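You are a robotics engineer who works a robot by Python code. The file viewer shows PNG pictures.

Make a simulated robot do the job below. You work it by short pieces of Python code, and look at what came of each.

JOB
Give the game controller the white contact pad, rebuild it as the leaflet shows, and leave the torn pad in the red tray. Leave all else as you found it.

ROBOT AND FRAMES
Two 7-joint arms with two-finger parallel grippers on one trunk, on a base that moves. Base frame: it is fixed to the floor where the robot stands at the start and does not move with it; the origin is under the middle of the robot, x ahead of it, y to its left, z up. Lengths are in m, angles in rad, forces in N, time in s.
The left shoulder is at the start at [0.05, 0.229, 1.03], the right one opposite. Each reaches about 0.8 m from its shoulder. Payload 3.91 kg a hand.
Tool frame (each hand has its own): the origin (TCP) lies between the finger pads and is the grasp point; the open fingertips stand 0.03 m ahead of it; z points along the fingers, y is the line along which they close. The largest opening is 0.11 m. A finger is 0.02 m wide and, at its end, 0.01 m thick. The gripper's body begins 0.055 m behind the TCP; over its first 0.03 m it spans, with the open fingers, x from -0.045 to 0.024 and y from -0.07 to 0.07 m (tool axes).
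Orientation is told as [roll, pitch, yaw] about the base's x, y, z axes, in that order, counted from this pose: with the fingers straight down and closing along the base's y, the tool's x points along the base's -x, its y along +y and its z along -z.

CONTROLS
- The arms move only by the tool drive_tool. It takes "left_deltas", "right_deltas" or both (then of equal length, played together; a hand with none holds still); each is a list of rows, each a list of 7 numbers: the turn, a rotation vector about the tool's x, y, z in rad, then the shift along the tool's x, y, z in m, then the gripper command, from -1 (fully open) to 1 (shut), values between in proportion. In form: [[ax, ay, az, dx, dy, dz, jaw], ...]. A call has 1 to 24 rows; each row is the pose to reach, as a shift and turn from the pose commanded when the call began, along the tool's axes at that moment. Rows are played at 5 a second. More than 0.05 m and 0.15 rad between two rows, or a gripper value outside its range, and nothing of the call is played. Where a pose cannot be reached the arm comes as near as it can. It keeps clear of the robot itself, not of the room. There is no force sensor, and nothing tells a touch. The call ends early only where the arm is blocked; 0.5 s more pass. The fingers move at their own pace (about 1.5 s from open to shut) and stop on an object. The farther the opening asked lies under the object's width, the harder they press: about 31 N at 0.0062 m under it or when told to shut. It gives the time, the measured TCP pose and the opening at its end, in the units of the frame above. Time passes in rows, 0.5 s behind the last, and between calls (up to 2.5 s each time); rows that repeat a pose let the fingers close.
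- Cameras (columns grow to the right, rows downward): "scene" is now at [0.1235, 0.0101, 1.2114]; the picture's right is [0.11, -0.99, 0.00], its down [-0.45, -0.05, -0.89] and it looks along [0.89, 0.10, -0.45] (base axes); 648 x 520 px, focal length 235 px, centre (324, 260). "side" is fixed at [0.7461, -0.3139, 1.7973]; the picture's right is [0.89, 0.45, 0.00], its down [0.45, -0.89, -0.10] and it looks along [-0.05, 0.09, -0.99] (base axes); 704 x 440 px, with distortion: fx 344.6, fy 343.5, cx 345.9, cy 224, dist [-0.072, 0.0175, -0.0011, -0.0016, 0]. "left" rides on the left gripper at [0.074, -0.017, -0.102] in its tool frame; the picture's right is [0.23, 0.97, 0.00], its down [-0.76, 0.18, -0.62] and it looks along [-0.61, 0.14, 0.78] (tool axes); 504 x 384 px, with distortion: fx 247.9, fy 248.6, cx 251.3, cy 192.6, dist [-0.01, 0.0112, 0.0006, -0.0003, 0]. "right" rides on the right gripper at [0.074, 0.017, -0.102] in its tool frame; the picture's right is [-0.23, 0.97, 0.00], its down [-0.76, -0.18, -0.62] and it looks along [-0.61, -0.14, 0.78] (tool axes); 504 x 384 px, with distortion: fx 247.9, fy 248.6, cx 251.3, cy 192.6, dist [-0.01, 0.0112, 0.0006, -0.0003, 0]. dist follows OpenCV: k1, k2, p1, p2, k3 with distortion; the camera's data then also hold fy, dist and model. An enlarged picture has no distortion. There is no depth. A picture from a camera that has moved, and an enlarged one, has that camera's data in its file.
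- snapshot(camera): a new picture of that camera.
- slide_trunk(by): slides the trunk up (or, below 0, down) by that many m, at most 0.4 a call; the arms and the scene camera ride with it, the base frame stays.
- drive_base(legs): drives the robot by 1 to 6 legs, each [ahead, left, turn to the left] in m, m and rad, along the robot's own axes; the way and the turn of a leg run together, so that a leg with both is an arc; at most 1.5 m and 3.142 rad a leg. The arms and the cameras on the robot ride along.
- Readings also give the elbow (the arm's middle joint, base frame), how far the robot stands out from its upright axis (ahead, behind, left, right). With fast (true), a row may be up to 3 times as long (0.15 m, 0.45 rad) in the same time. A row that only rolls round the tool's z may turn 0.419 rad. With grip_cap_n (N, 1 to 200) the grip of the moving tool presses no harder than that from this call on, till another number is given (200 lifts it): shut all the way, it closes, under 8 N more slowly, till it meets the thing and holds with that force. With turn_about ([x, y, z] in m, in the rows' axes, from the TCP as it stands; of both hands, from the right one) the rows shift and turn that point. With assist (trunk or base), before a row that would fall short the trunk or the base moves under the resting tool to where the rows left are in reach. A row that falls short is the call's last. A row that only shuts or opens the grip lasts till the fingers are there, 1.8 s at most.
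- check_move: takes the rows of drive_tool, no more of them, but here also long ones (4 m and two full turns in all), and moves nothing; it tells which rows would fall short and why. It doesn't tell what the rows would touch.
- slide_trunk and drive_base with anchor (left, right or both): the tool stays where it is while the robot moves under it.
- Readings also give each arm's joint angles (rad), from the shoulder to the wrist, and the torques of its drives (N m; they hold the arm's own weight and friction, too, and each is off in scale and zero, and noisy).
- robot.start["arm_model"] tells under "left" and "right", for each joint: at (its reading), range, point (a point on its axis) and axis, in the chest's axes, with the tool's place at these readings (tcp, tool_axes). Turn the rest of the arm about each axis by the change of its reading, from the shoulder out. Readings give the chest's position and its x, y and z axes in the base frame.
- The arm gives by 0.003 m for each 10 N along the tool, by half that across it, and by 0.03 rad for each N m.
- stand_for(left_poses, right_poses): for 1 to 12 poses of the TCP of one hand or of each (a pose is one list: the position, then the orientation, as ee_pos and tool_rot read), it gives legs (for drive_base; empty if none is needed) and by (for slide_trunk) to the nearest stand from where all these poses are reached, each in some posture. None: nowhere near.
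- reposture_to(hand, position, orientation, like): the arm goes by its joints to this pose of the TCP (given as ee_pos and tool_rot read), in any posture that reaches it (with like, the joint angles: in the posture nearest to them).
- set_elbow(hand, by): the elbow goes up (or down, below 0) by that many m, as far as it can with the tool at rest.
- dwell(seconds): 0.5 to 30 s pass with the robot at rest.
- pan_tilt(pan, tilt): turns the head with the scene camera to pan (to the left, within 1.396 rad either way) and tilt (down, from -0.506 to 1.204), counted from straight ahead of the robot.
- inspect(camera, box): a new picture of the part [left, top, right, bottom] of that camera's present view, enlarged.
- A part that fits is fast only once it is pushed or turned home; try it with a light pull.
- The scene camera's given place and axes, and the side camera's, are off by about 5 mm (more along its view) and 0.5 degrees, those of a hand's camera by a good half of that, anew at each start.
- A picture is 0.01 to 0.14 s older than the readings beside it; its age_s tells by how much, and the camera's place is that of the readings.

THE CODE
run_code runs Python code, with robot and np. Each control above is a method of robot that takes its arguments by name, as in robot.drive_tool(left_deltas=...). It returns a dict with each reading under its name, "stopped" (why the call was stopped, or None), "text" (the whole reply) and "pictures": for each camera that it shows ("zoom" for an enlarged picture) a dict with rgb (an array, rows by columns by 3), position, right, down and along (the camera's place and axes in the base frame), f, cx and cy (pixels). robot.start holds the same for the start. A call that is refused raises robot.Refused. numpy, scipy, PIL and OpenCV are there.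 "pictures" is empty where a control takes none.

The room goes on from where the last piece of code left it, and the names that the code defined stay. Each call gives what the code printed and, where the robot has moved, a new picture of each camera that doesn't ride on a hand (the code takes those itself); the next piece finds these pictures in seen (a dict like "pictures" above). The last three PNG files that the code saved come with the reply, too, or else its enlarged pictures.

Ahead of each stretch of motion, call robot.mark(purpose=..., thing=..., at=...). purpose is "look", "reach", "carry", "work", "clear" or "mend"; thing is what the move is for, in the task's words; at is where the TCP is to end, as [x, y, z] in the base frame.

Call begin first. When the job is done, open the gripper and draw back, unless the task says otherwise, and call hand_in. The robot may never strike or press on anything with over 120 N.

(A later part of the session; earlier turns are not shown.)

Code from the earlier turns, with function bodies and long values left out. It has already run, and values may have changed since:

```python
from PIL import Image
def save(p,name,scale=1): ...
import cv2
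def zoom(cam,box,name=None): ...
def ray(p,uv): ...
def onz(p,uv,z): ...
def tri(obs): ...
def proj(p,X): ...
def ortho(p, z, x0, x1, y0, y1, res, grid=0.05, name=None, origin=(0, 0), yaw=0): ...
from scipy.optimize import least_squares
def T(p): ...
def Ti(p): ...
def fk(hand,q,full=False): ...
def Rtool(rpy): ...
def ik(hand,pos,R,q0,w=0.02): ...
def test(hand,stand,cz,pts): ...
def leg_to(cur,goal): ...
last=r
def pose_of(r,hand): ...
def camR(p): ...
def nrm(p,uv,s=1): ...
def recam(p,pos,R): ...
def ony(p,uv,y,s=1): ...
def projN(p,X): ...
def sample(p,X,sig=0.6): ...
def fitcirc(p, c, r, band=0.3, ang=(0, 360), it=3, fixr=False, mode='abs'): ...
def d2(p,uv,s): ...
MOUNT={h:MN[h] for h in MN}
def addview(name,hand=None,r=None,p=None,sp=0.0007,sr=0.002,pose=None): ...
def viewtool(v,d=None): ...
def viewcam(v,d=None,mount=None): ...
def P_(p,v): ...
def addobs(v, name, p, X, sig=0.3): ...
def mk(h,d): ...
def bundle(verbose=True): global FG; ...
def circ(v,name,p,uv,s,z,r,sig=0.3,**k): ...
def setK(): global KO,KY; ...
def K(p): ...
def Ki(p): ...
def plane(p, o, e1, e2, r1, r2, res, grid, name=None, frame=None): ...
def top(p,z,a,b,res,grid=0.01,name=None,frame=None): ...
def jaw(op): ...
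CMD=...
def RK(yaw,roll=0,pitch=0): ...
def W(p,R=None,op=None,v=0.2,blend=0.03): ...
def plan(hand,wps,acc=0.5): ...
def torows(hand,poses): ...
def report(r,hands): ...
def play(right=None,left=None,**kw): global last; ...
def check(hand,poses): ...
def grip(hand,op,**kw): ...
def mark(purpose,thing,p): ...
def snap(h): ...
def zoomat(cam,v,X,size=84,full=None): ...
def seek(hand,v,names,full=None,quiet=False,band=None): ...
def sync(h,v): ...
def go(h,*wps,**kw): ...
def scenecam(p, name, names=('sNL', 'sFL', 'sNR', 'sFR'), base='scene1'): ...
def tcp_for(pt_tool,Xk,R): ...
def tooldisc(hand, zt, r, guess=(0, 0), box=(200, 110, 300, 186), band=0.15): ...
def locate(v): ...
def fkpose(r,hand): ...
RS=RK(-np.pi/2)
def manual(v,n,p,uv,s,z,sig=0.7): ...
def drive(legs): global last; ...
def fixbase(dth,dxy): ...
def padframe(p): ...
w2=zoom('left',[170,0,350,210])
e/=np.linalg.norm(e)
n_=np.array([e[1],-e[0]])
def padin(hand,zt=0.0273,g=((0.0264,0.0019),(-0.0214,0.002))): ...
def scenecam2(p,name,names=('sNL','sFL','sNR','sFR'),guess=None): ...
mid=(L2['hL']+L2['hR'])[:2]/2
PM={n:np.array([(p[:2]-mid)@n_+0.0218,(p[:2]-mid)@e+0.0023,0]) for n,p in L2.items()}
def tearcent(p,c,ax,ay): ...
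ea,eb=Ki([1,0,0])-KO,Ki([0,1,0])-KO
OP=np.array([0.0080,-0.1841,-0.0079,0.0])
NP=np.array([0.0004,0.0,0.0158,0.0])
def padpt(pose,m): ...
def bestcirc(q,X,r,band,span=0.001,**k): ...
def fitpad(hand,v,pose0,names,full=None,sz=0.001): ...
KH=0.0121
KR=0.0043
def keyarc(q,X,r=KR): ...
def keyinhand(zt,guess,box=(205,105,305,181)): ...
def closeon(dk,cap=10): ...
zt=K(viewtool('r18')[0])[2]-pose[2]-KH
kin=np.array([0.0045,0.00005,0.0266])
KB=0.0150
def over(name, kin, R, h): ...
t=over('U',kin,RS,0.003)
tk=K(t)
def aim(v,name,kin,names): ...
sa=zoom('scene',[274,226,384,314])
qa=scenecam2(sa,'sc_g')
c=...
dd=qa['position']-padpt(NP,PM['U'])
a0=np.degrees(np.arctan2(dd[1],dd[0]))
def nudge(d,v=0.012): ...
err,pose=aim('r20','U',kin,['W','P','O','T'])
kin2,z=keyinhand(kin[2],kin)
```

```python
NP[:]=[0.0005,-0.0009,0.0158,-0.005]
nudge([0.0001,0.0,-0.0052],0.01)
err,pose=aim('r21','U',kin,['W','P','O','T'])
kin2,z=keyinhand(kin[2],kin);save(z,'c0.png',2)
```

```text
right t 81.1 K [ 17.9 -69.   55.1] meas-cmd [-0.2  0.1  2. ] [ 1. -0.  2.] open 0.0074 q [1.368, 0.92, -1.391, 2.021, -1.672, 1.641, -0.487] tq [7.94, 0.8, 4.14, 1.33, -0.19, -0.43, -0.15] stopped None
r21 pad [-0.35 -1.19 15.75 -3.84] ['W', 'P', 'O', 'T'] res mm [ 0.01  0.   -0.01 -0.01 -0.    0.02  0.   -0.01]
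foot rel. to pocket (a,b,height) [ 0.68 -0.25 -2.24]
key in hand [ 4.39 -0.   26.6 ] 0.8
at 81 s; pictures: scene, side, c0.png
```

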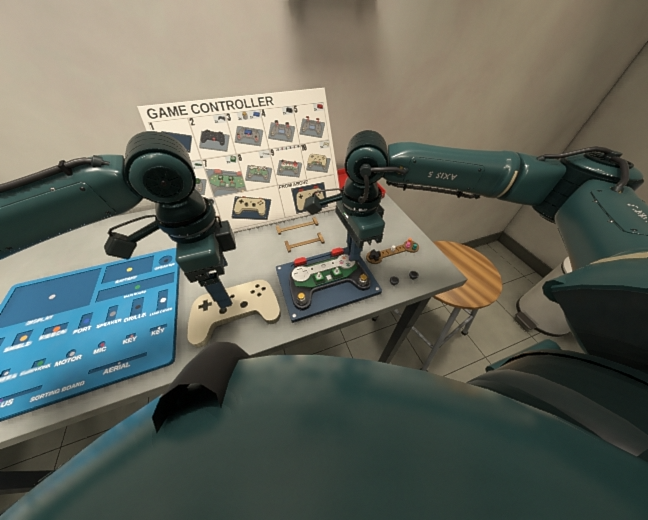

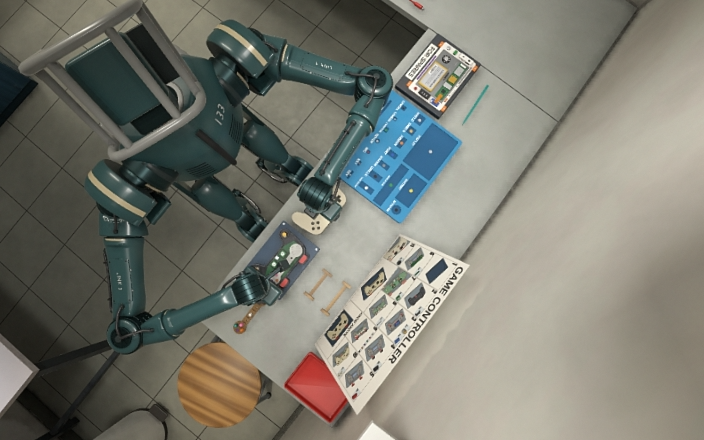

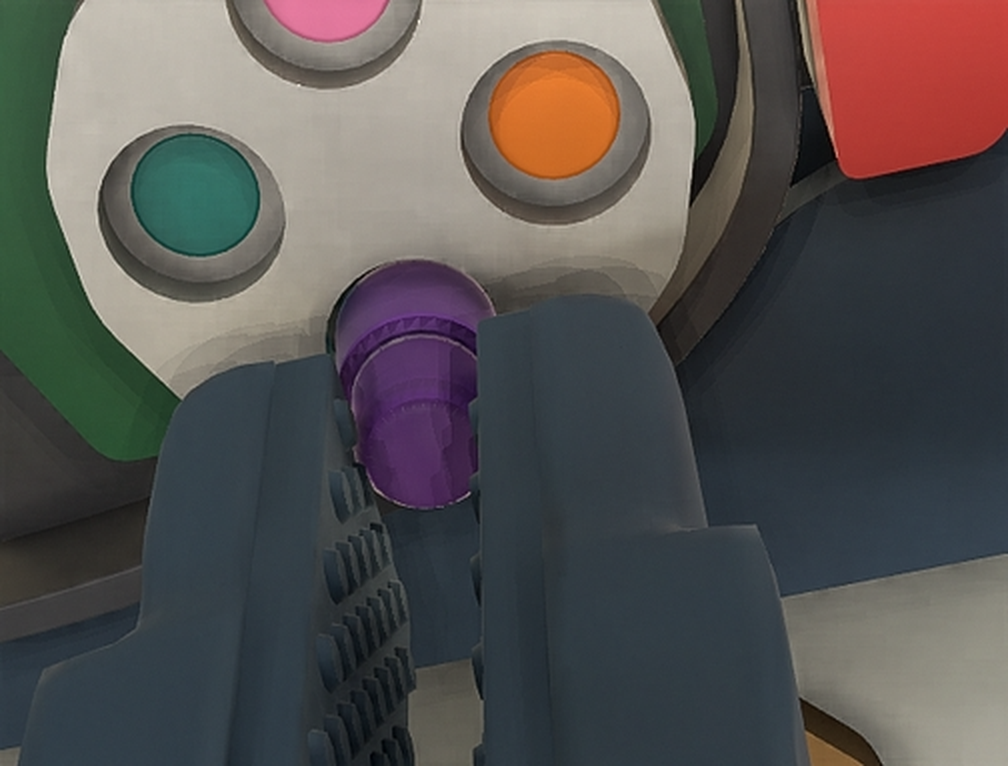

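```python
OFFS={'U':(0,-0.0048),'P':(0,0.0048),'W':(0,0),'T':(-0.0048,0),'O':(0.0048,0)}
NAME={'U':'purple key','P':'pink key','W':'white key','T':'teal key','O':'orange key','D':'cross key'}
def release_and_reach(prev,nxt,R,op=0.0155,opn=0.0155):
    c=K(CMD['right']['p']);mark('clear',NAME[prev],Ki([c[0],c[1],0.082]))
    grip('right',op)
    t=K(padpt(OP,PM[nxt]+[*OFFS[nxt],0.0379]));mark('reach',NAME[nxt],Ki(t))
    go('right',W(Ki([c[0],c[1],c[2]+0.009]),v=0.05,blend=0),W(Ki([c[0],c[1],0.084]),v=0.12,blend=0.008),W(Ki([t[0],t[1],0.075]),R,opn,blend=0.022),W(Ki([t[0],t[1],t[2]+0.010]),v=0.1))
VN=[22]
def nv():
    VN[0]+=1;v=f'r{VN[0]}';addview(v,'right',last);return v
def seekey(name,feats):
    v=nv();full=snap('right');pose,_=fitpad('right',v,OP,feats,full);X=padpt(pose,PM[name]+[0,0,KH])
    z=zoomat('right',v,X,size=100,full=full);c,inl=keyarc(P_(z,v),X);tp=K(viewtool(v)[0])
    d=np.r_[(K(c)+[*OFFS[name],0])[:2]-tp[:2],pose[2]+0.0379-tp[2]]
    print(name,'in pocket',np.round((K(c)-K(X))[:2]*1000,2),round(inl,2),'move needed',np.round(d*1000,2));return d,z,pose,inl
OP[0]=0.0080;OP[1]=-0.1845
release_and_reach('U','P',RS)
d,z,pose,inl=seekey('P',['tC','tA','tB','hR','hL']);save(z,'c0.png',2)
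save(zoom('scene',[274,226,434,336]),'c1.png',1.8)
```

```text
right t 81.7 K [ 19.  -68.1  52.9] meas-cmd [ 0.8  1.  -0.2] [1. 2. 2.] open 0.0153 q [1.367, 0.922, -1.393, 2.023, -1.674, 1.639, -0.487] tq [8.98, 1.02, 5.17, 1.37, -0.15, -0.17, -0.19] stopped None
right t 83.9 K [  27.1 -220.5   40. ] meas-cmd [ 1.4 -0.3  0. ] [ 1. -0.  2.] open 0.0153 q [1.319, 1.265, -1.386, 1.897, -1.658, 1.545, -0.948] tq [7.5, 2.3, 5.34, 1.31, -0.19, -0.18, -0.21] stopped None
r23 pad [   9.47 -184.75   -8.1     1.66] ['tC', 'tA', 'tB', 'hR', 'hL'] res mm [ 0.03 -0.01 -0.03  0.01 -0.08  0.08  0.11 -0.11 -0.04  0.02]
P in pocket [ 0.14 -0.04] 1.0 move needed [  0.45   0.13 -10.21]
at 84 s; pictures: scene, side, c0.png, c1.png
```

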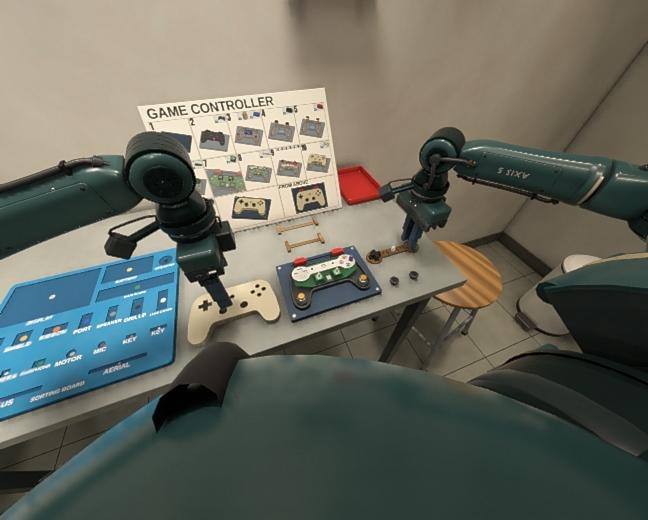

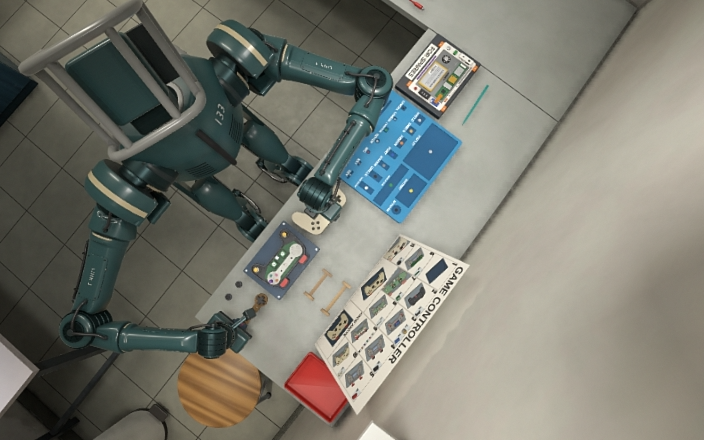

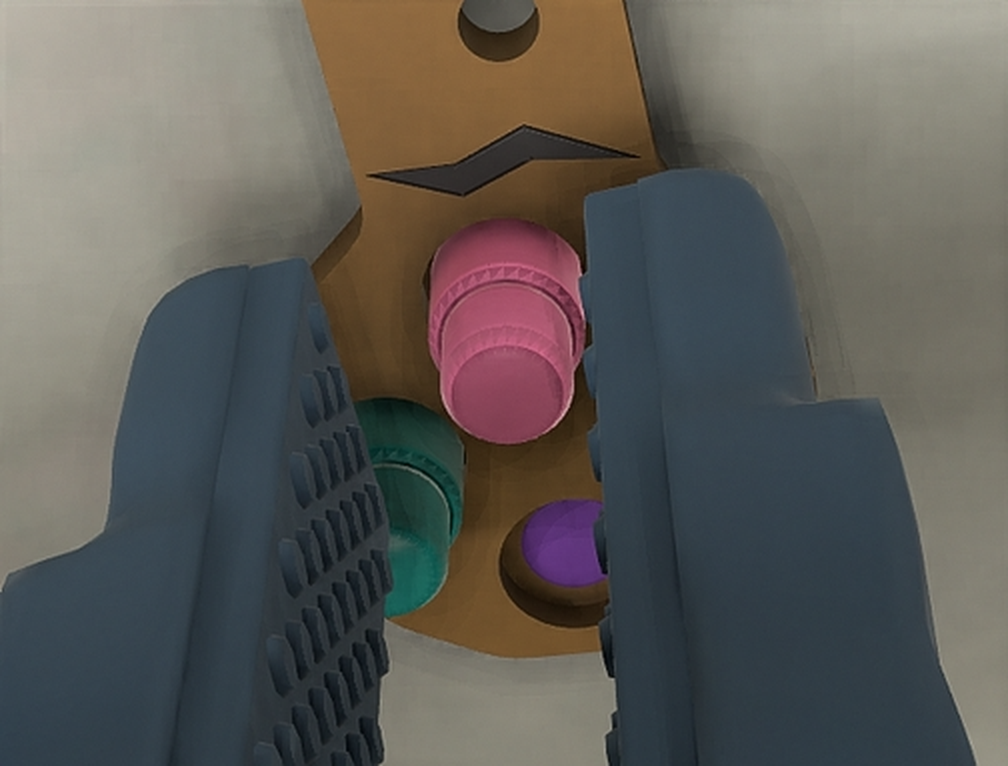

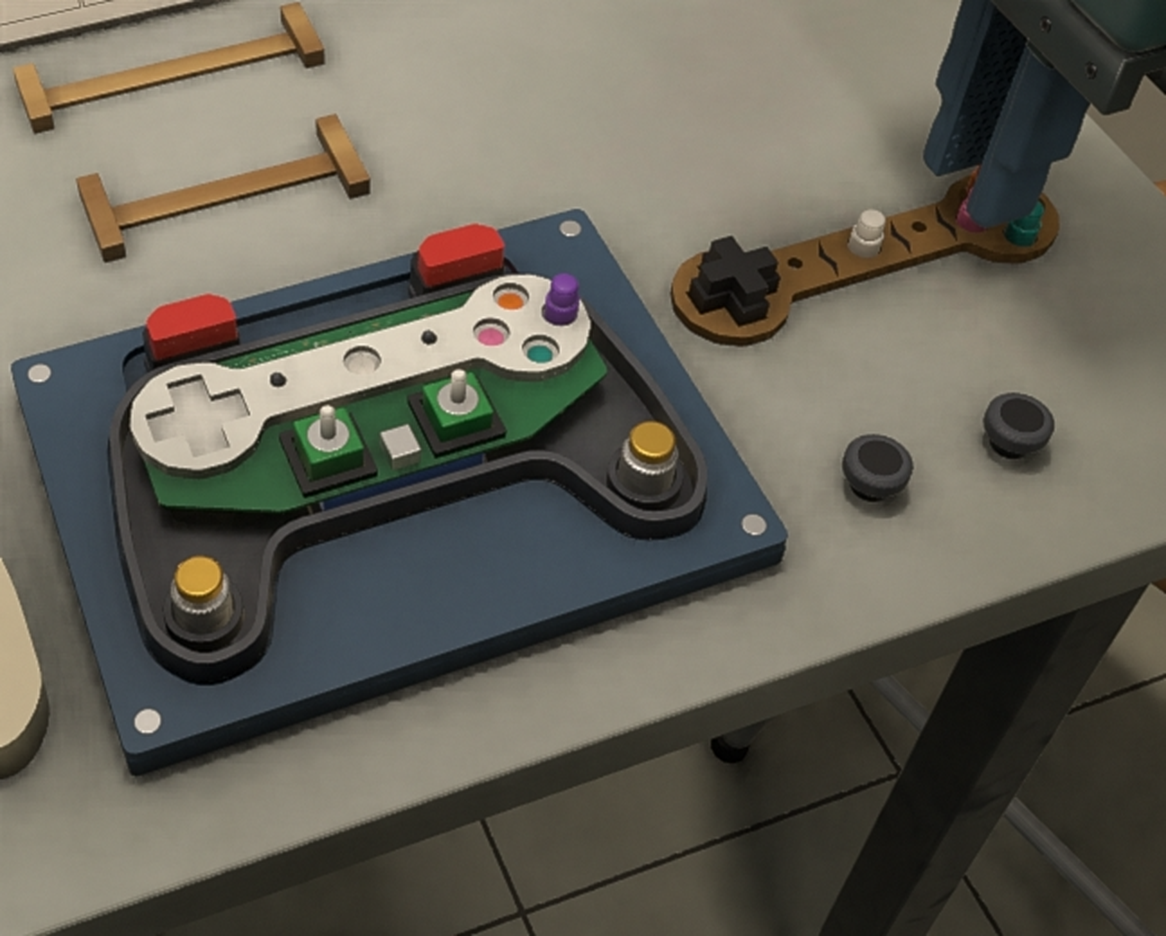

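```python
def pick_and_carry(name,d,feats,R,dfeats,box=(205,105,305,181)):
    nudge(d,0.03)
    d2_,z,pose,inl=seekey(name,feats)
    assert np.abs(d2_).max()<0.002 and inl>0.6
    ax=0 if abs(R[:,1]@ea)>0.7 else 1;k=np.zeros(2)
    if abs(d2_[ax])>0.0006:k[ax]=d2_[ax]*1.1
    if k.any(): closeon(k)
    else: grip('right',0.0,grip_cap_n=10)
    assert 0.0066<last['right_opening']<0.0086
    v=nv();pose,_=fitpad('right',v,OP,feats);p,Rv=viewtool(v);zt=K(p)[2]-pose[2]-KH
    g=Rv.T@(padpt(pose,PM[name]+[0,0,KH])-p)
    kin,z=keyinhand(zt,(g[0],0),box);save(z,'c0.png',2)
    c=K(CMD['right']['p']);t=over(name,kin,R,0.0025);tk=K(t)
    mark('carry',NAME[name],t-[0,0,0.005])
    go('right',W(Ki([c[0],c[1],c[2]+0.006]),v=0.025,blend=0),W(Ki([c[0],c[1],0.08]),v=0.12,blend=0.025),W(Ki([tk[0],tk[1],0.09]),blend=0.012),W(t+[0,0,0.008],v=0.08,blend=0),W(t,v=0.04))
    kin2,z=keyinhand(kin[2],kin,box);save(z,'c1.png',2)
    VN[0]+=1;err,pose=aim(f'r{VN[0]}',name,kin2,dfeats)
    return kin2,err
kin,err=pick_and_carry('P',d,['tC','tA','tB','hR','hL'],RS,['W','hR','hL'],box=(205,115,305,191))
```

```text
right t 84.8 K [  26.6 -218.8   30. ] meas-cmd [0.5 1.2 0.2] [1. 2. 2.] open 0.0153 q [1.3, 1.26, -1.395, 1.89, -1.674, 1.522, -0.948] tq [7.41, 2.0, 5.67, 1.2, -0.14, -0.14, -0.14] stopped None
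  skip tB 0
r24 pad [   8.31 -183.36   -7.99    4.55] ['tC', 'tA', 'hR', 'hL'] res mm [ 0.04  0.   -0.07  0.05  0.05 -0.04 -0.03 -0.01]
P in pocket [0.07 0.01] 0.99 move needed [-0.15 -0.01 -0.09]
right t 85.5 K [  26.6 -218.6   29.9] meas-cmd [0.4 1.4 0.1] [1. 2. 2.] open 0.0073 q [1.3, 1.258, -1.395, 1.892, -1.674, 1.522, -0.946] tq [8.08, 2.03, 5.07, 1.23, -0.13, -0.15, -0.21] stopped None
  skip tB 0
r25 pad [   8.39 -183.5    -7.91    4.14] ['tC', 'tA', 'hR', 'hL'] res mm [ 0.03 -0.   -0.05  0.06  0.04 -0.05 -0.02 -0.01]
key in hand [-5.31  0.26 25.71] 0.67
right t 88.2 K [ 19.2 -35.   57.4] meas-cmd [ 1.2  1.1 -1.6] [1. 2. 2.] open 0.0072 q [1.37, 0.819, -1.388, 2.012, -1.677, 1.662, -0.398] tq [10.02, 1.05, 5.58, 1.34, -0.16, -0.14, -0.13] stopped None
key in hand [-5.3   0.43 25.71] 0.71
r26 pad [ 1.86 -1.36 15.51 -2.53] ['W', 'hR', 'hL'] res mm [-0.02 -0.01  0.01  0.01  0.01  0.  ]
foot rel. to pocket (a,b,height) [-0.12  1.55  1.18]
at 88 s; pictures: scene, side, c0.png, c1.png
```

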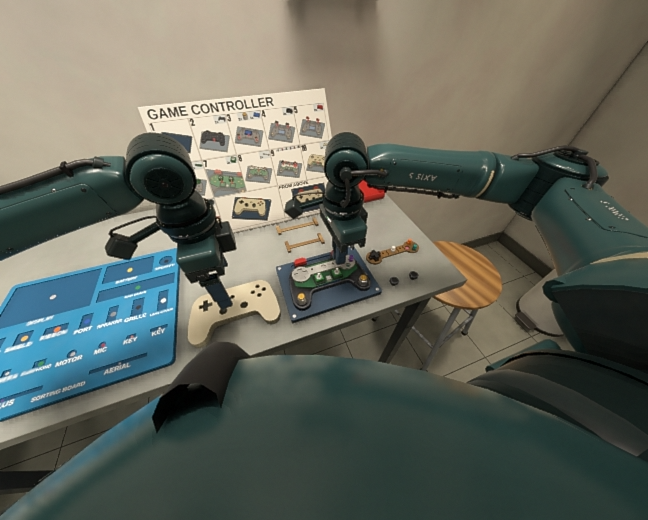

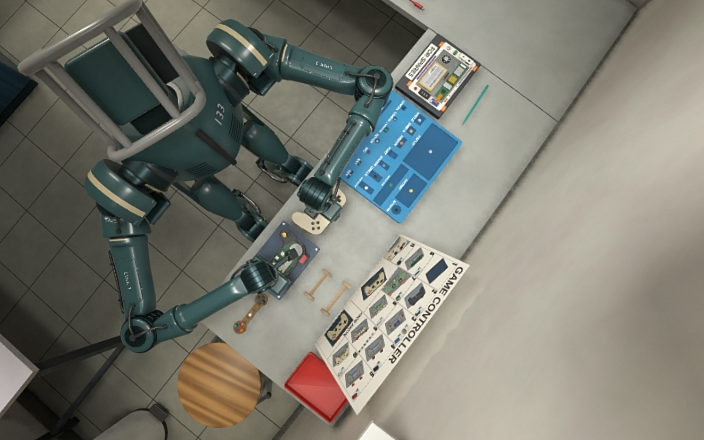

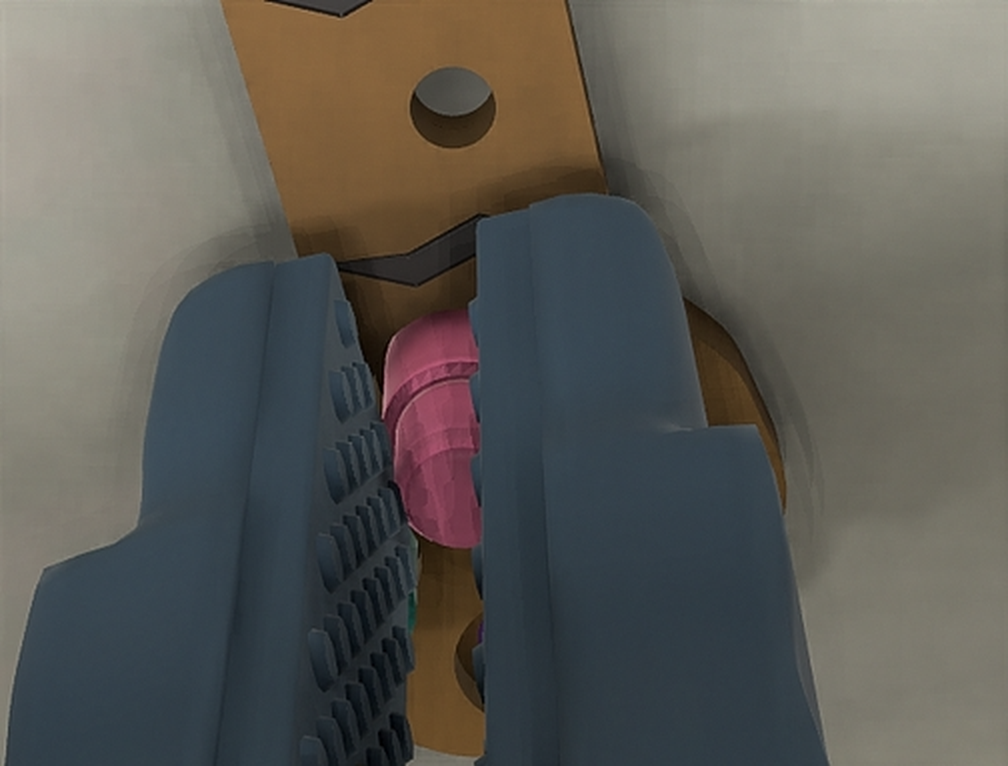

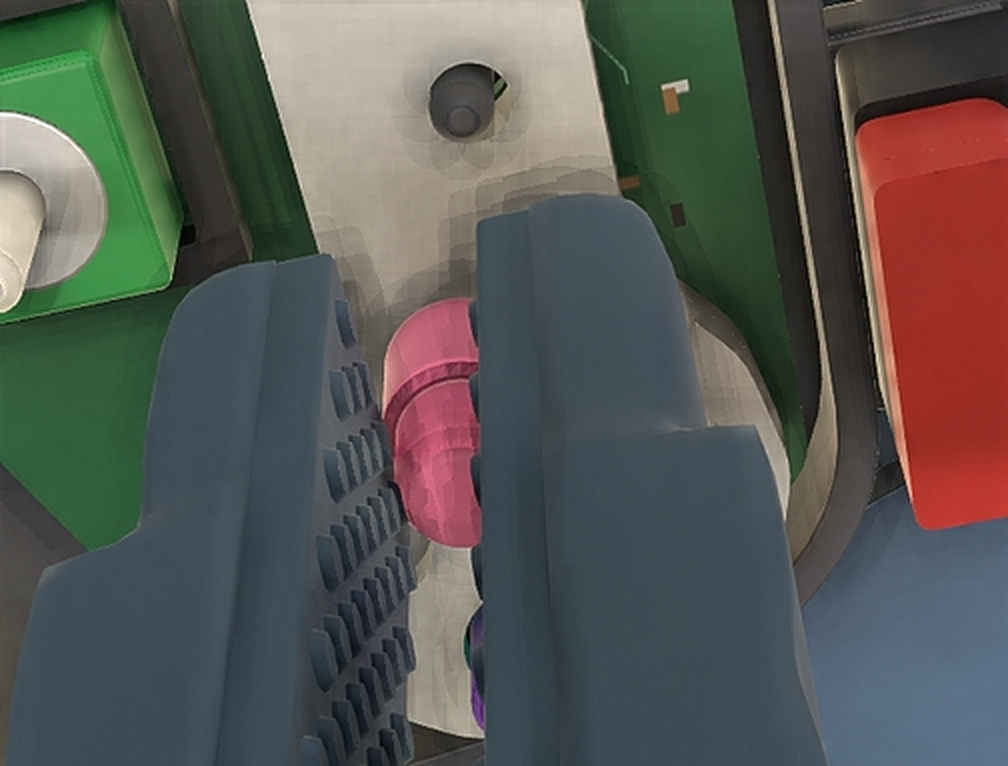

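```python
def edgefit(q,c0,r,angs,band=0.0009):
    # slide a circle along the tool's x only
    th=np.radians(np.linspace(*angs,50));rr=r+np.linspace(-band,band,61)
    X=c0+np.stack([np.cos(th)[:,None]*rr,np.sin(th)[:,None]*rr,np.zeros((len(th),len(rr)))],-1)
    S=sample(q,X);g=np.linalg.norm(np.gradient(S,axis=1),axis=-1);re=rr[g.argmax(1)]
    E=c0[:2]+np.stack([np.cos(th),np.sin(th)],-1)*re[:,None]
    s=least_squares(lambda x:np.linalg.norm(E-[x[0],c0[1]],axis=1)-r,[c0[0]],loss='cauchy',f_scale=0.0001,x_scale=1e-3)
    return s.x[0],float((np.abs(s.fun)<0.00015).mean())
z=zoom('right',[215,120,299,184]);q=recam(z,*MOUNT['right'])
print('top',edgefit(q,np.array([-0.005,0,0.02571]),KR,(185,250)))
for zb in (0.0135,0.0145):print('foot',zb,edgefit(q,np.array([-0.005,0,0.02571+zb]),0.0051,(-60,0)))
im=np.ascontiguousarray(cv2.resize(z['rgb'],None,fx=2,fy=2,interpolation=cv2.INTER_CUBIC))
def drawc(im,q,c,r,col,s=2,R=np.eye(3)):
    th=np.linspace(0,2*np.pi,48);uv=projN(q,c+(np.stack([np.cos(th),np.sin(th),0*th],-1)*r)@R.T)
    for u in uv: cv2.circle(im,(int(round((u[0]+.5)*s-.5)),int(round((u[1]+.5)*s-.5))),1,col,-1)
drawc(im,q,np.array([-0.005,0,0.02571]),KR,(255,255,0));drawc(im,q,np.array([-0.005,0,0.02571+0.0145]),0.0051,(0,255,0))
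drawc(im,P_(z,'r26'),padpt(np.array([1.86,-1.36,15.51,-2.53])/1000,PM['P']),0.0056,(0,0,255))
Image.fromarray(im).save('c0.png')
```

```text
top (np.float64(-0.005086859542403235), 0.64)
foot 0.0135 (np.float64(-0.0045908584116411974), 0.76)
foot 0.0145 (np.float64(-0.005018520495221), 1.0)
at 88 s; pictures: c0.png
```

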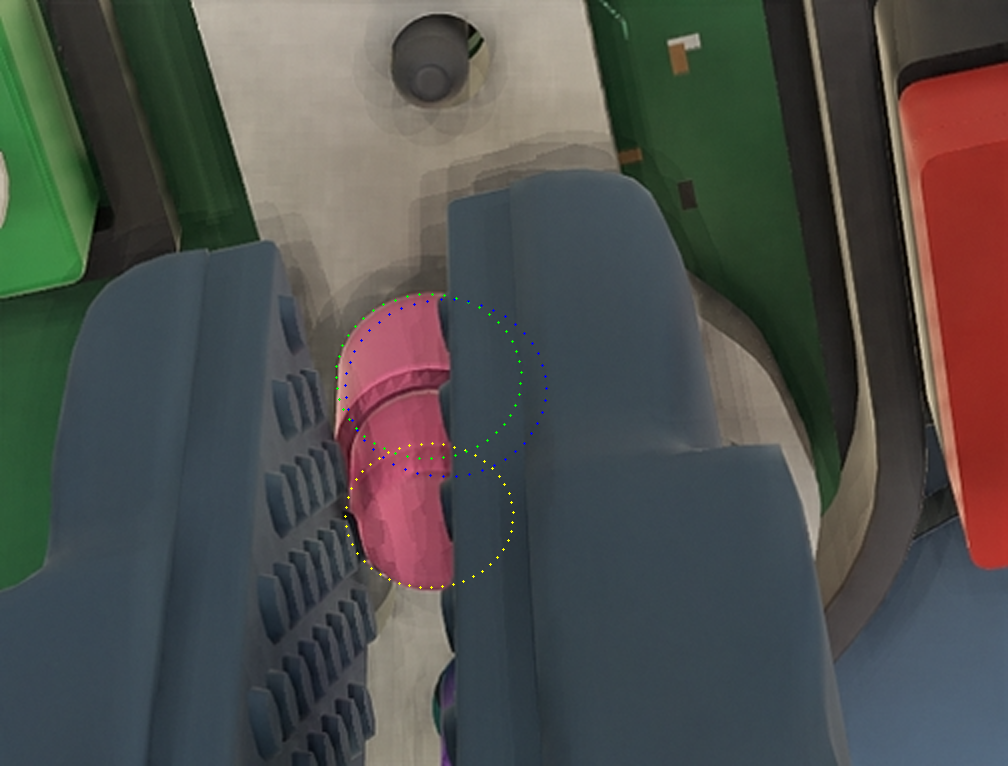

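```python
KB=0.0146;kin=np.array([-0.00505,0,0.02571])
def reaim(name,kin,feats):
    VN[0]+=1;return aim(f'r{VN[0]}',name,kin,feats)
nudge([0.0006,-0.0019,-0.0004])
err,pose=reaim('P',kin,['W','hR','hL'])
def overlay(name,kin,pose,box=(205,110,305,186),fn='c0.png'):
    v=f'r{VN[0]}';z=zoom('right',list(box));q=recam(z,*MOUNT['right'])
    im=np.ascontiguousarray(cv2.resize(z['rgb'],None,fx=2,fy=2,interpolation=cv2.INTER_CUBIC))
    drawc(im,q,kin,KR,(255,255,0));drawc(im,q,kin+[0,0,KB],0.0051,(0,255,0));drawc(im,P_(z,v),padpt(pose,PM[name]),0.0056,(0,0,255));Image.fromarray(im).save(fn)
overlay('P',kin,pose)
```

```text
right t 88.7 K [ 18.5 -37.4  58.9] meas-cmd [-0.   0.5  0.3] [1. 2. 2.] open 0.0072 q [1.37, 0.824, -1.386, 2.011, -1.677, 1.662, -0.405] tq [9.67, 0.95, 5.31, 1.01, -0.08, -0.17, -0.25] stopped None
r27 pad [ 0.54 -1.82 16.92 -3.13] ['W', 'hR', 'hL'] res mm [-0.01  0.02  0.01 -0.02  0.    0.  ]
foot rel. to pocket (a,b,height) [ 0.14 -0.19  1.68]
at 89 s; pictures: scene, side, c0.png
```

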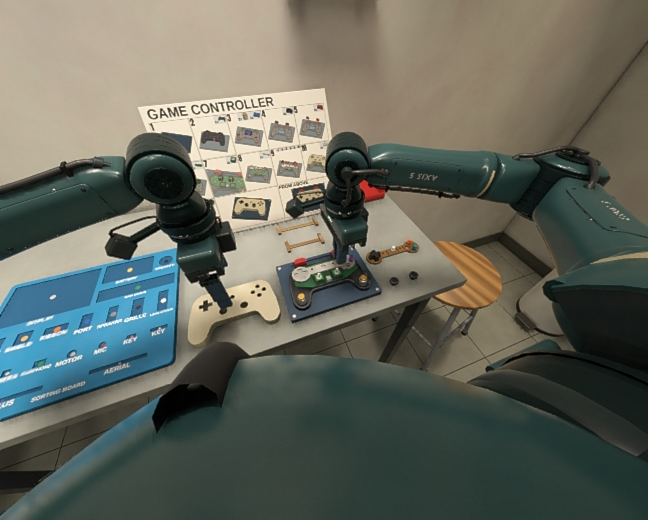

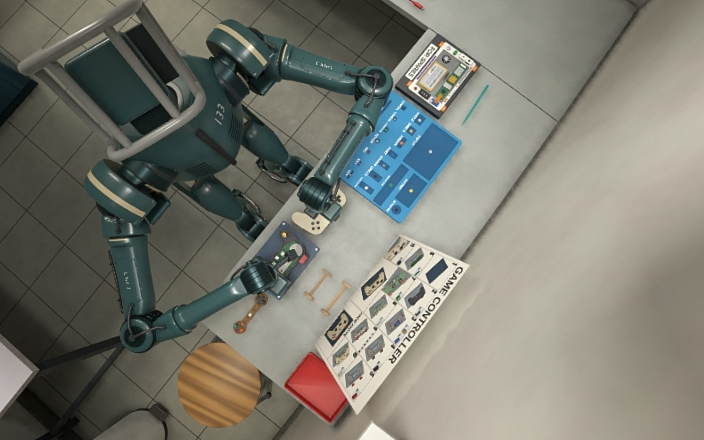

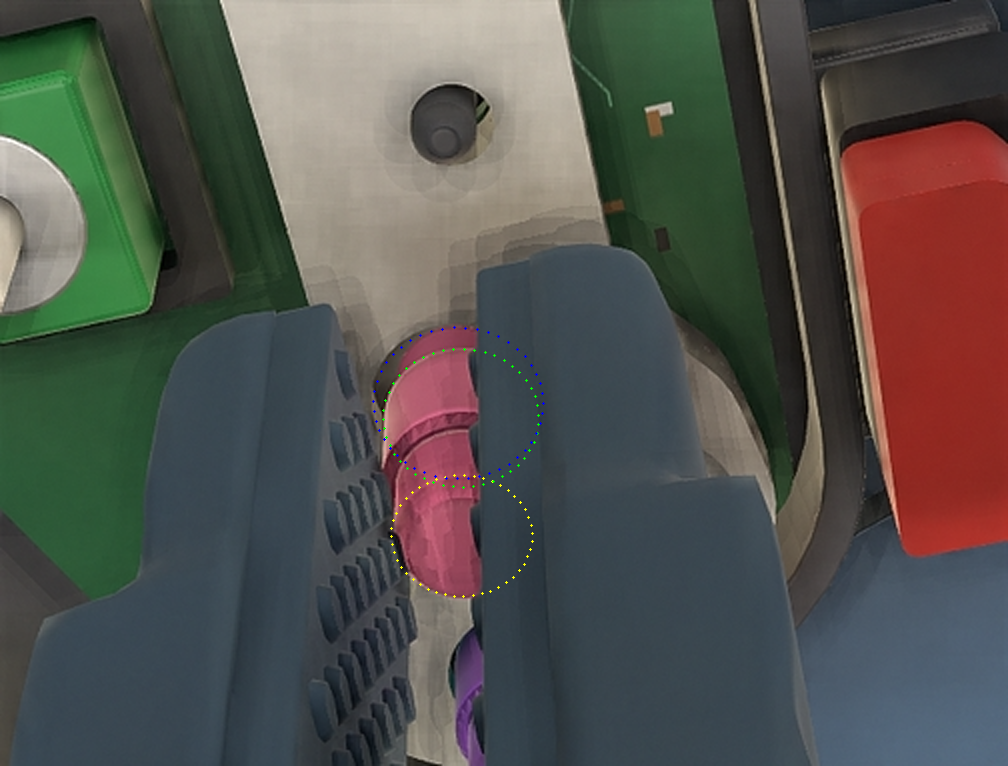

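```python
nudge([-0.0002,0.0001,-0.0047],0.01)
err,pose=reaim('P',kin,['W','hR','hL']);overlay('P',kin,pose)
```

```text
right t 89.6 K [ 18.6 -38.2  54.4] meas-cmd [ 0.2 -0.4  0.5] [ 1. -0.  2.] open 0.0072 q [1.361, 0.827, -1.391, 2.011, -1.688, 1.653, -0.407] tq [9.43, 1.01, 4.9, 1.48, -0.21, -0.06, -0.21] stopped None
r28 pad [ 0.66 -2.62 16.76  3.84] ['W', 'hR', 'hL'] res mm [-0.03 -0.01  0.02 -0.    0.01  0.01]
foot rel. to pocket (a,b,height) [-0.12 -0.32 -2.67]
at 90 s; pictures: scene, side, c0.png
```

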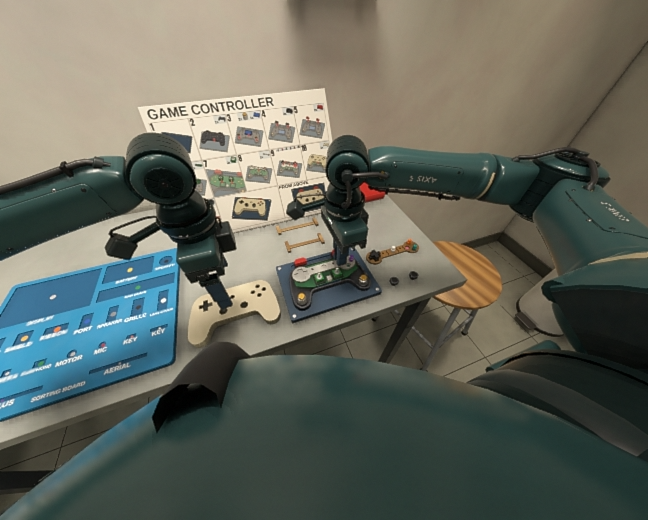

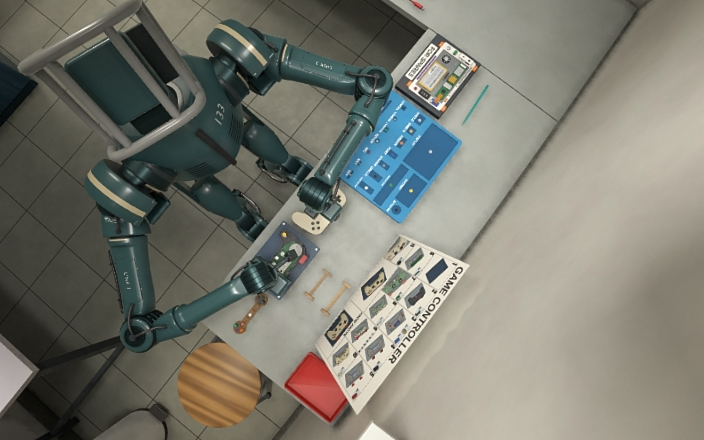

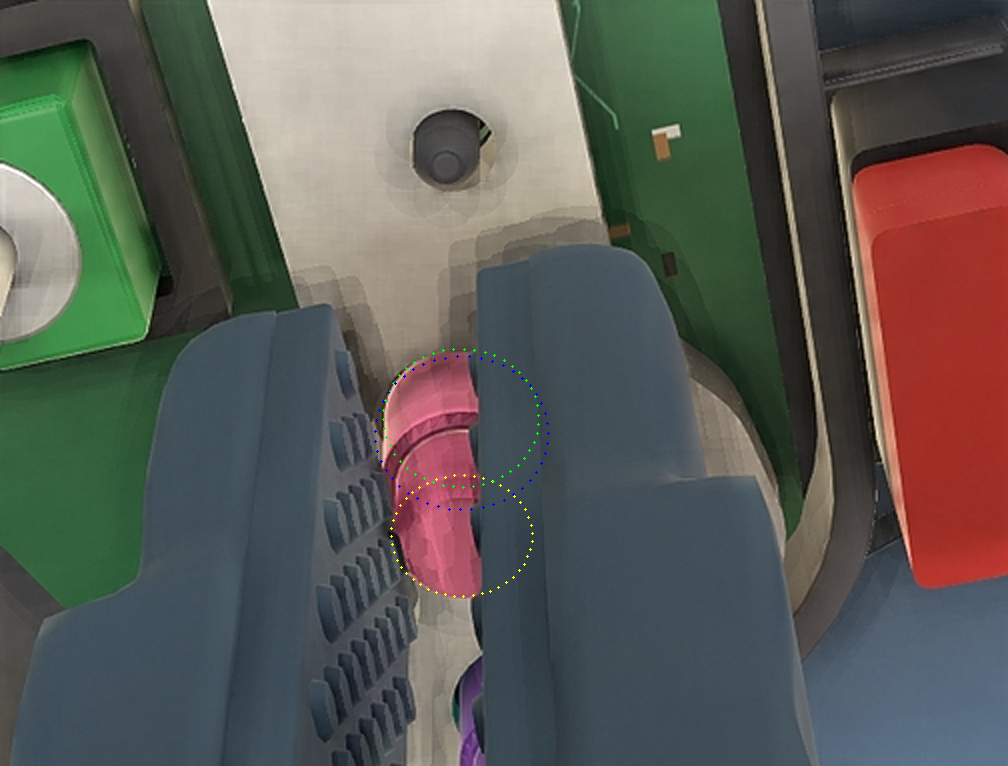

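```python
NP[:]=[0.00055,-0.0019,0.0162,0.0];OP[:]=[0.0080,-0.1848,-0.008,0.002]
OFFS['W']=(0,-0.004)
release_and_reach('P','W',RS)
d,z,pose,inl=seekey('W',['hL','tC','hR','tB']);save(z,'c0.png',2)
save(zoom('scene',[274,226,434,336]),'c1.png',1.8)
```

```text
right t 90.2 K [ 18.5 -38.3  54.3] meas-cmd [ 0.2 -0.5  0.4] [ 1. -0.  2.] open 0.0154 q [1.361, 0.827, -1.391, 2.012, -1.688, 1.653, -0.407] tq [9.93, 0.62, 5.09, 1.21, -0.06, -0.21, -0.2] stopped None
right t 92.4 K [  27.5 -190.    38.6] meas-cmd [-1.3 -1.6 -1.3] [1. 2. 2.] open 0.0154 q [1.297, 1.199, -1.365, 1.927, -1.679, 1.559, -0.857] tq [8.02, 1.69, 5.05, 1.38, -0.19, -0.16, -0.12] stopped None
  skip tB 0
r29 pad [   8.04 -184.62   -8.48    2.38] ['hL', 'tC', 'hR'] res mm [-0.04  0.03  0.05 -0.04 -0.01  0.01]
W in pocket [-0.01 -0.07] 1.0 move needed [ 1.34  1.74 -9.19]
at 92 s; pictures: scene, side, c0.png, c1.png
```

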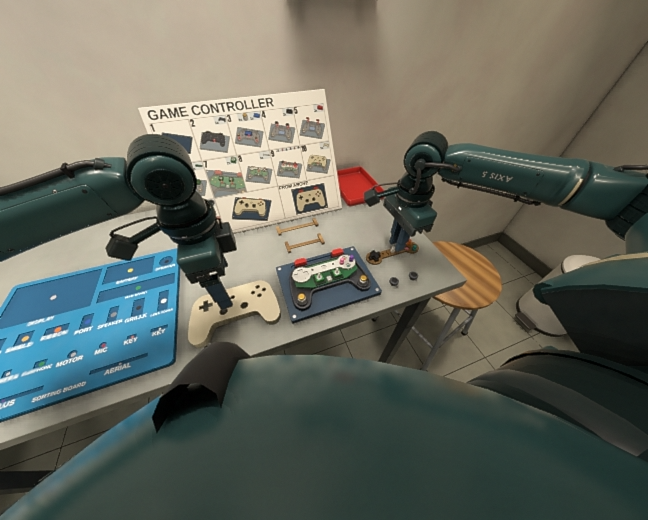

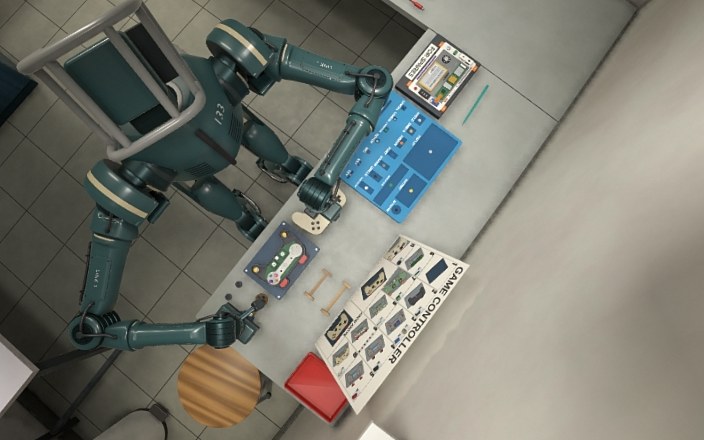

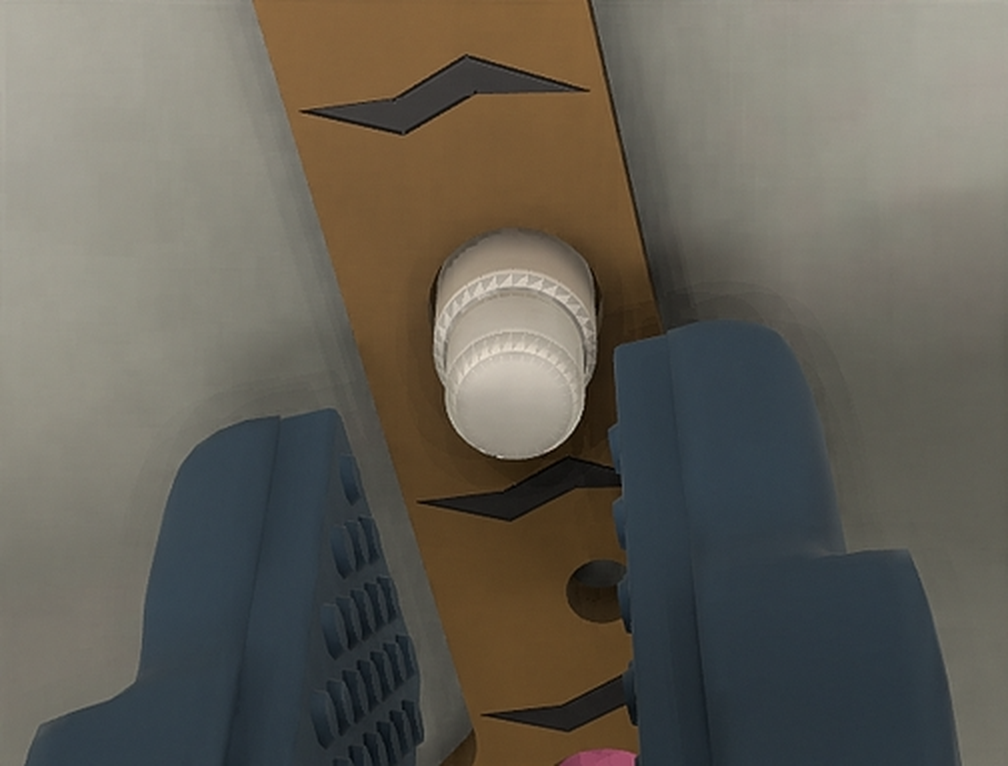

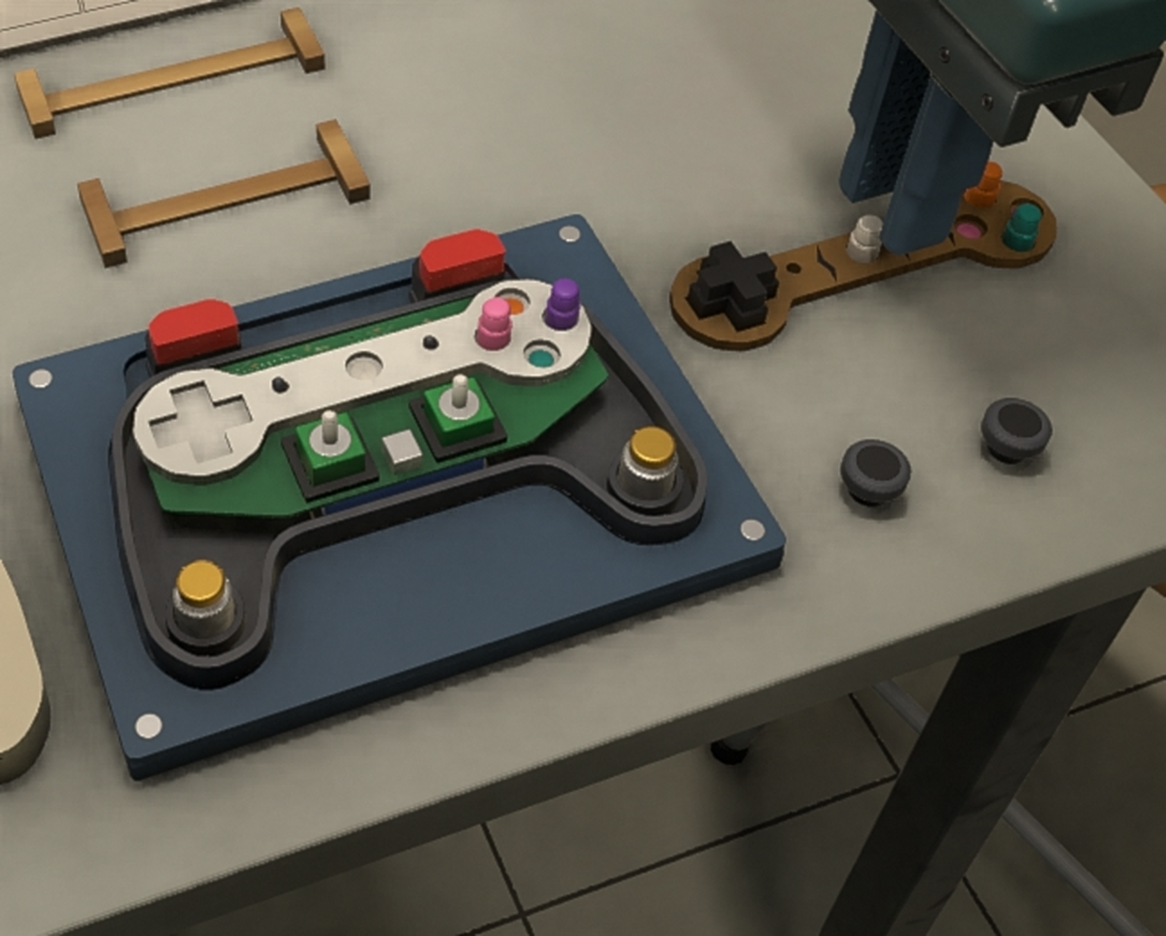

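```python
def crosspts(w,L,n=5):
    P=[];N=[]
    for k in range(4):
        c,s=np.cos(k*np.pi/2),np.sin(k*np.pi/2);M=np.array([[c,-s],[s,c]])
        for t in np.linspace(-0.65,0.65,n): P.append(M@[L,t*w]);N.append(M@[1,0])
        for sg in (1,-1):
            for t in np.linspace(0.18,0.82,n): P.append(M@[w+t*(L-w),sg*w]);N.append(M@[0,sg])
    return np.array(P),np.array(N)
def fitcross(q,c,yaw,w,L,band=0.0009,pol=0,free=False,sel=None,it=4):
    x=np.array([c[0],c[1],yaw,w,L])
    def geo(x):
        P,N=crosspts(x[3],x[4]);cs,sn=np.cos(x[2]),np.sin(x[2]);M=np.array([[cs,-sn],[sn,cs]]);return x[:2]+P@M.T,N@M.T
    for k in range(it):
        P,N=geo(x);t=np.linspace(-band,band,61);X=P[:,None]+t[None,:,None]*N[:,None]
        S=sample(q,np.concatenate([X,np.full(X.shape[:2]+(1,),c[2])],-1));G=np.gradient(S,axis=1)
        g=np.linalg.norm(G,axis=-1) if pol==0 else pol*G.sum(-1);E=P+t[g.argmax(1)][:,None]*N
        m=np.ones(len(P),bool) if sel is None else sel(P,N)
        def f(y):
            xx=np.r_[y,x[3:]] if not free else y;P2,N2=geo(xx);return ((E-P2)*N2).sum(1)[m]
        s=least_squares(f,x if free else x[:3],loss='cauchy',f_scale=0.00008,x_scale=1e-3)
        x=s.x if free else np.r_[s.x,x[3:]];band=max(band*0.6,0.0003)
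    return np.array([x[0],x[1],c[2]]),x[2],x[3],x[4],float((np.abs(s.fun)<0.00012).mean())
# the cross pocket, from the left camera's picture of the white pad on the table
qw=P_(w2,'l6');X0=Ki([*(mid+0.0494*e-0.0039*n_),-0.00907])
cD,yD,wD,LD,inl=fitcross(qw,X0,KY-np.radians(16.83),0.0054,0.0142,pol=1,free=True);kd=K(cD)[:2]-mid
print(kd@n_+0.0218,kd@e+0.0023,np.degrees(yD-KY),wD,LD,inl)
PM['D']=np.array([kd@n_+0.0218,kd@e+0.0023,0])
_fitpad=fitpad
def fitpad(hand,v,pose0,names,full=None,sz=0.001):
    full=full or snap(hand);cam=viewcam(v)[0];ob=[]
    if [n for n in names if n!='D']: pose1,ob=_fitpad(hand,v,pose0,[n for n in names if n!='D'],full,sz);ob=list(ob.items())
    else: pose1=pose0
    if 'D' not in names: return pose1,dict(ob)
    X=padpt(pose1,PM['D']);q=P_(zoomat(hand,v,X,size=110,full=full),v)
    o=max((fitcross(q,X+[dx,dy,0],KY+pose1[3],wD,LD,pol=1) for dx,dy in [(0,0),(.001,0),(-.001,0),(0,.001),(0,-.001)]),key=lambda o:o[4])
    if o[4]>0.5: ob.append(('D',o[0]))
    else: print('skip D',o[4])
    def f(x):
        r=[(x-pose0)/[0.003,0.003,sz,0.01]]
        for n,c in ob:
            X=padpt(x,PM[n]);Y=cam+(c-cam)*(X[2]-cam[2])/(c[2]-cam[2]);r.append((Y-X)[:2]/0.00005)
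        return np.concatenate(r)
    s=least_squares(f,pose1,x_scale=1e-3);print(v,'pad+D',np.round(s.x*1000,2),round(o[4],2),'res mm',np.round(s.fun[4:]*0.05,2));return s.x,dict(ob)
kin,err=pick_and_carry('W',d,['hL','tC','hR'],RS,['hL','D'])
```

```text
0.017759000403714646 0.05206378834774093 -16.698107879992612 0.00547450240636227 0.014408007931814416 0.8666666666666667
right t 93.3 K [  29.9 -186.9   30. ] meas-cmd [-0.3 -0.2 -0.7] [ 1. -0.  2.] open 0.0154 q [1.281, 1.189, -1.374, 1.918, -1.695, 1.541, -0.853] tq [8.0, 2.68, 5.28, 1.53, -0.21, -0.17, -0.19] stopped None
r30 pad [   8.84 -183.62   -8.64    4.59] ['hL', 'tC', 'hR'] res mm [-0.04  0.01  0.05 -0.02 -0.01  0.01]
W in pocket [-0.07 -0.09] 1.0 move needed [-0.26 -0.43 -0.74]
right t 94.0 K [  29.9 -186.9   29.9] meas-cmd [-0.3 -0.2 -0.8] [ 1. -0.  2.] open 0.0072 q [1.281, 1.189, -1.374, 1.918, -1.695, 1.541, -0.853] tq [8.29, 1.99, 5.24, 1.47, -0.08, -0.18, -0.16] stopped None
r31 pad [   9.37 -180.66   -1.09  -16.09] ['hL', 'tC', 'hR'] res mm [-0.22 -0.15  0.3   0.28 -0.08 -0.12]
key in hand [ 4.76 -0.53 18.89] 0.69
right t 96.8 K [20.7 -5.2 54.7] meas-cmd [-1.2  1.1  2.5] [ 3. -1.  2.] open 0.0072 q [1.379, 0.728, -1.412, 1.976, -1.689, 1.653, -0.342] tq [7.85, 0.06, 3.28, 0.35, -0.36, -0.28, -0.23] stopped None
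key in hand [ 5.05  0.84 18.89] 0.71
r32 pad [-0.01 -1.51 16.19  0.26] ['hL'] res mm [-0.  0.]
r32 pad+D [-0.06 -1.31 16.54 -3.52] 1.0 res mm [-0. -0.  0.  0.]
foot rel. to pocket (a,b,height) [0.78 0.97 4.69]
at 97 s; pictures: scene, side, c0.png, c1.png
```

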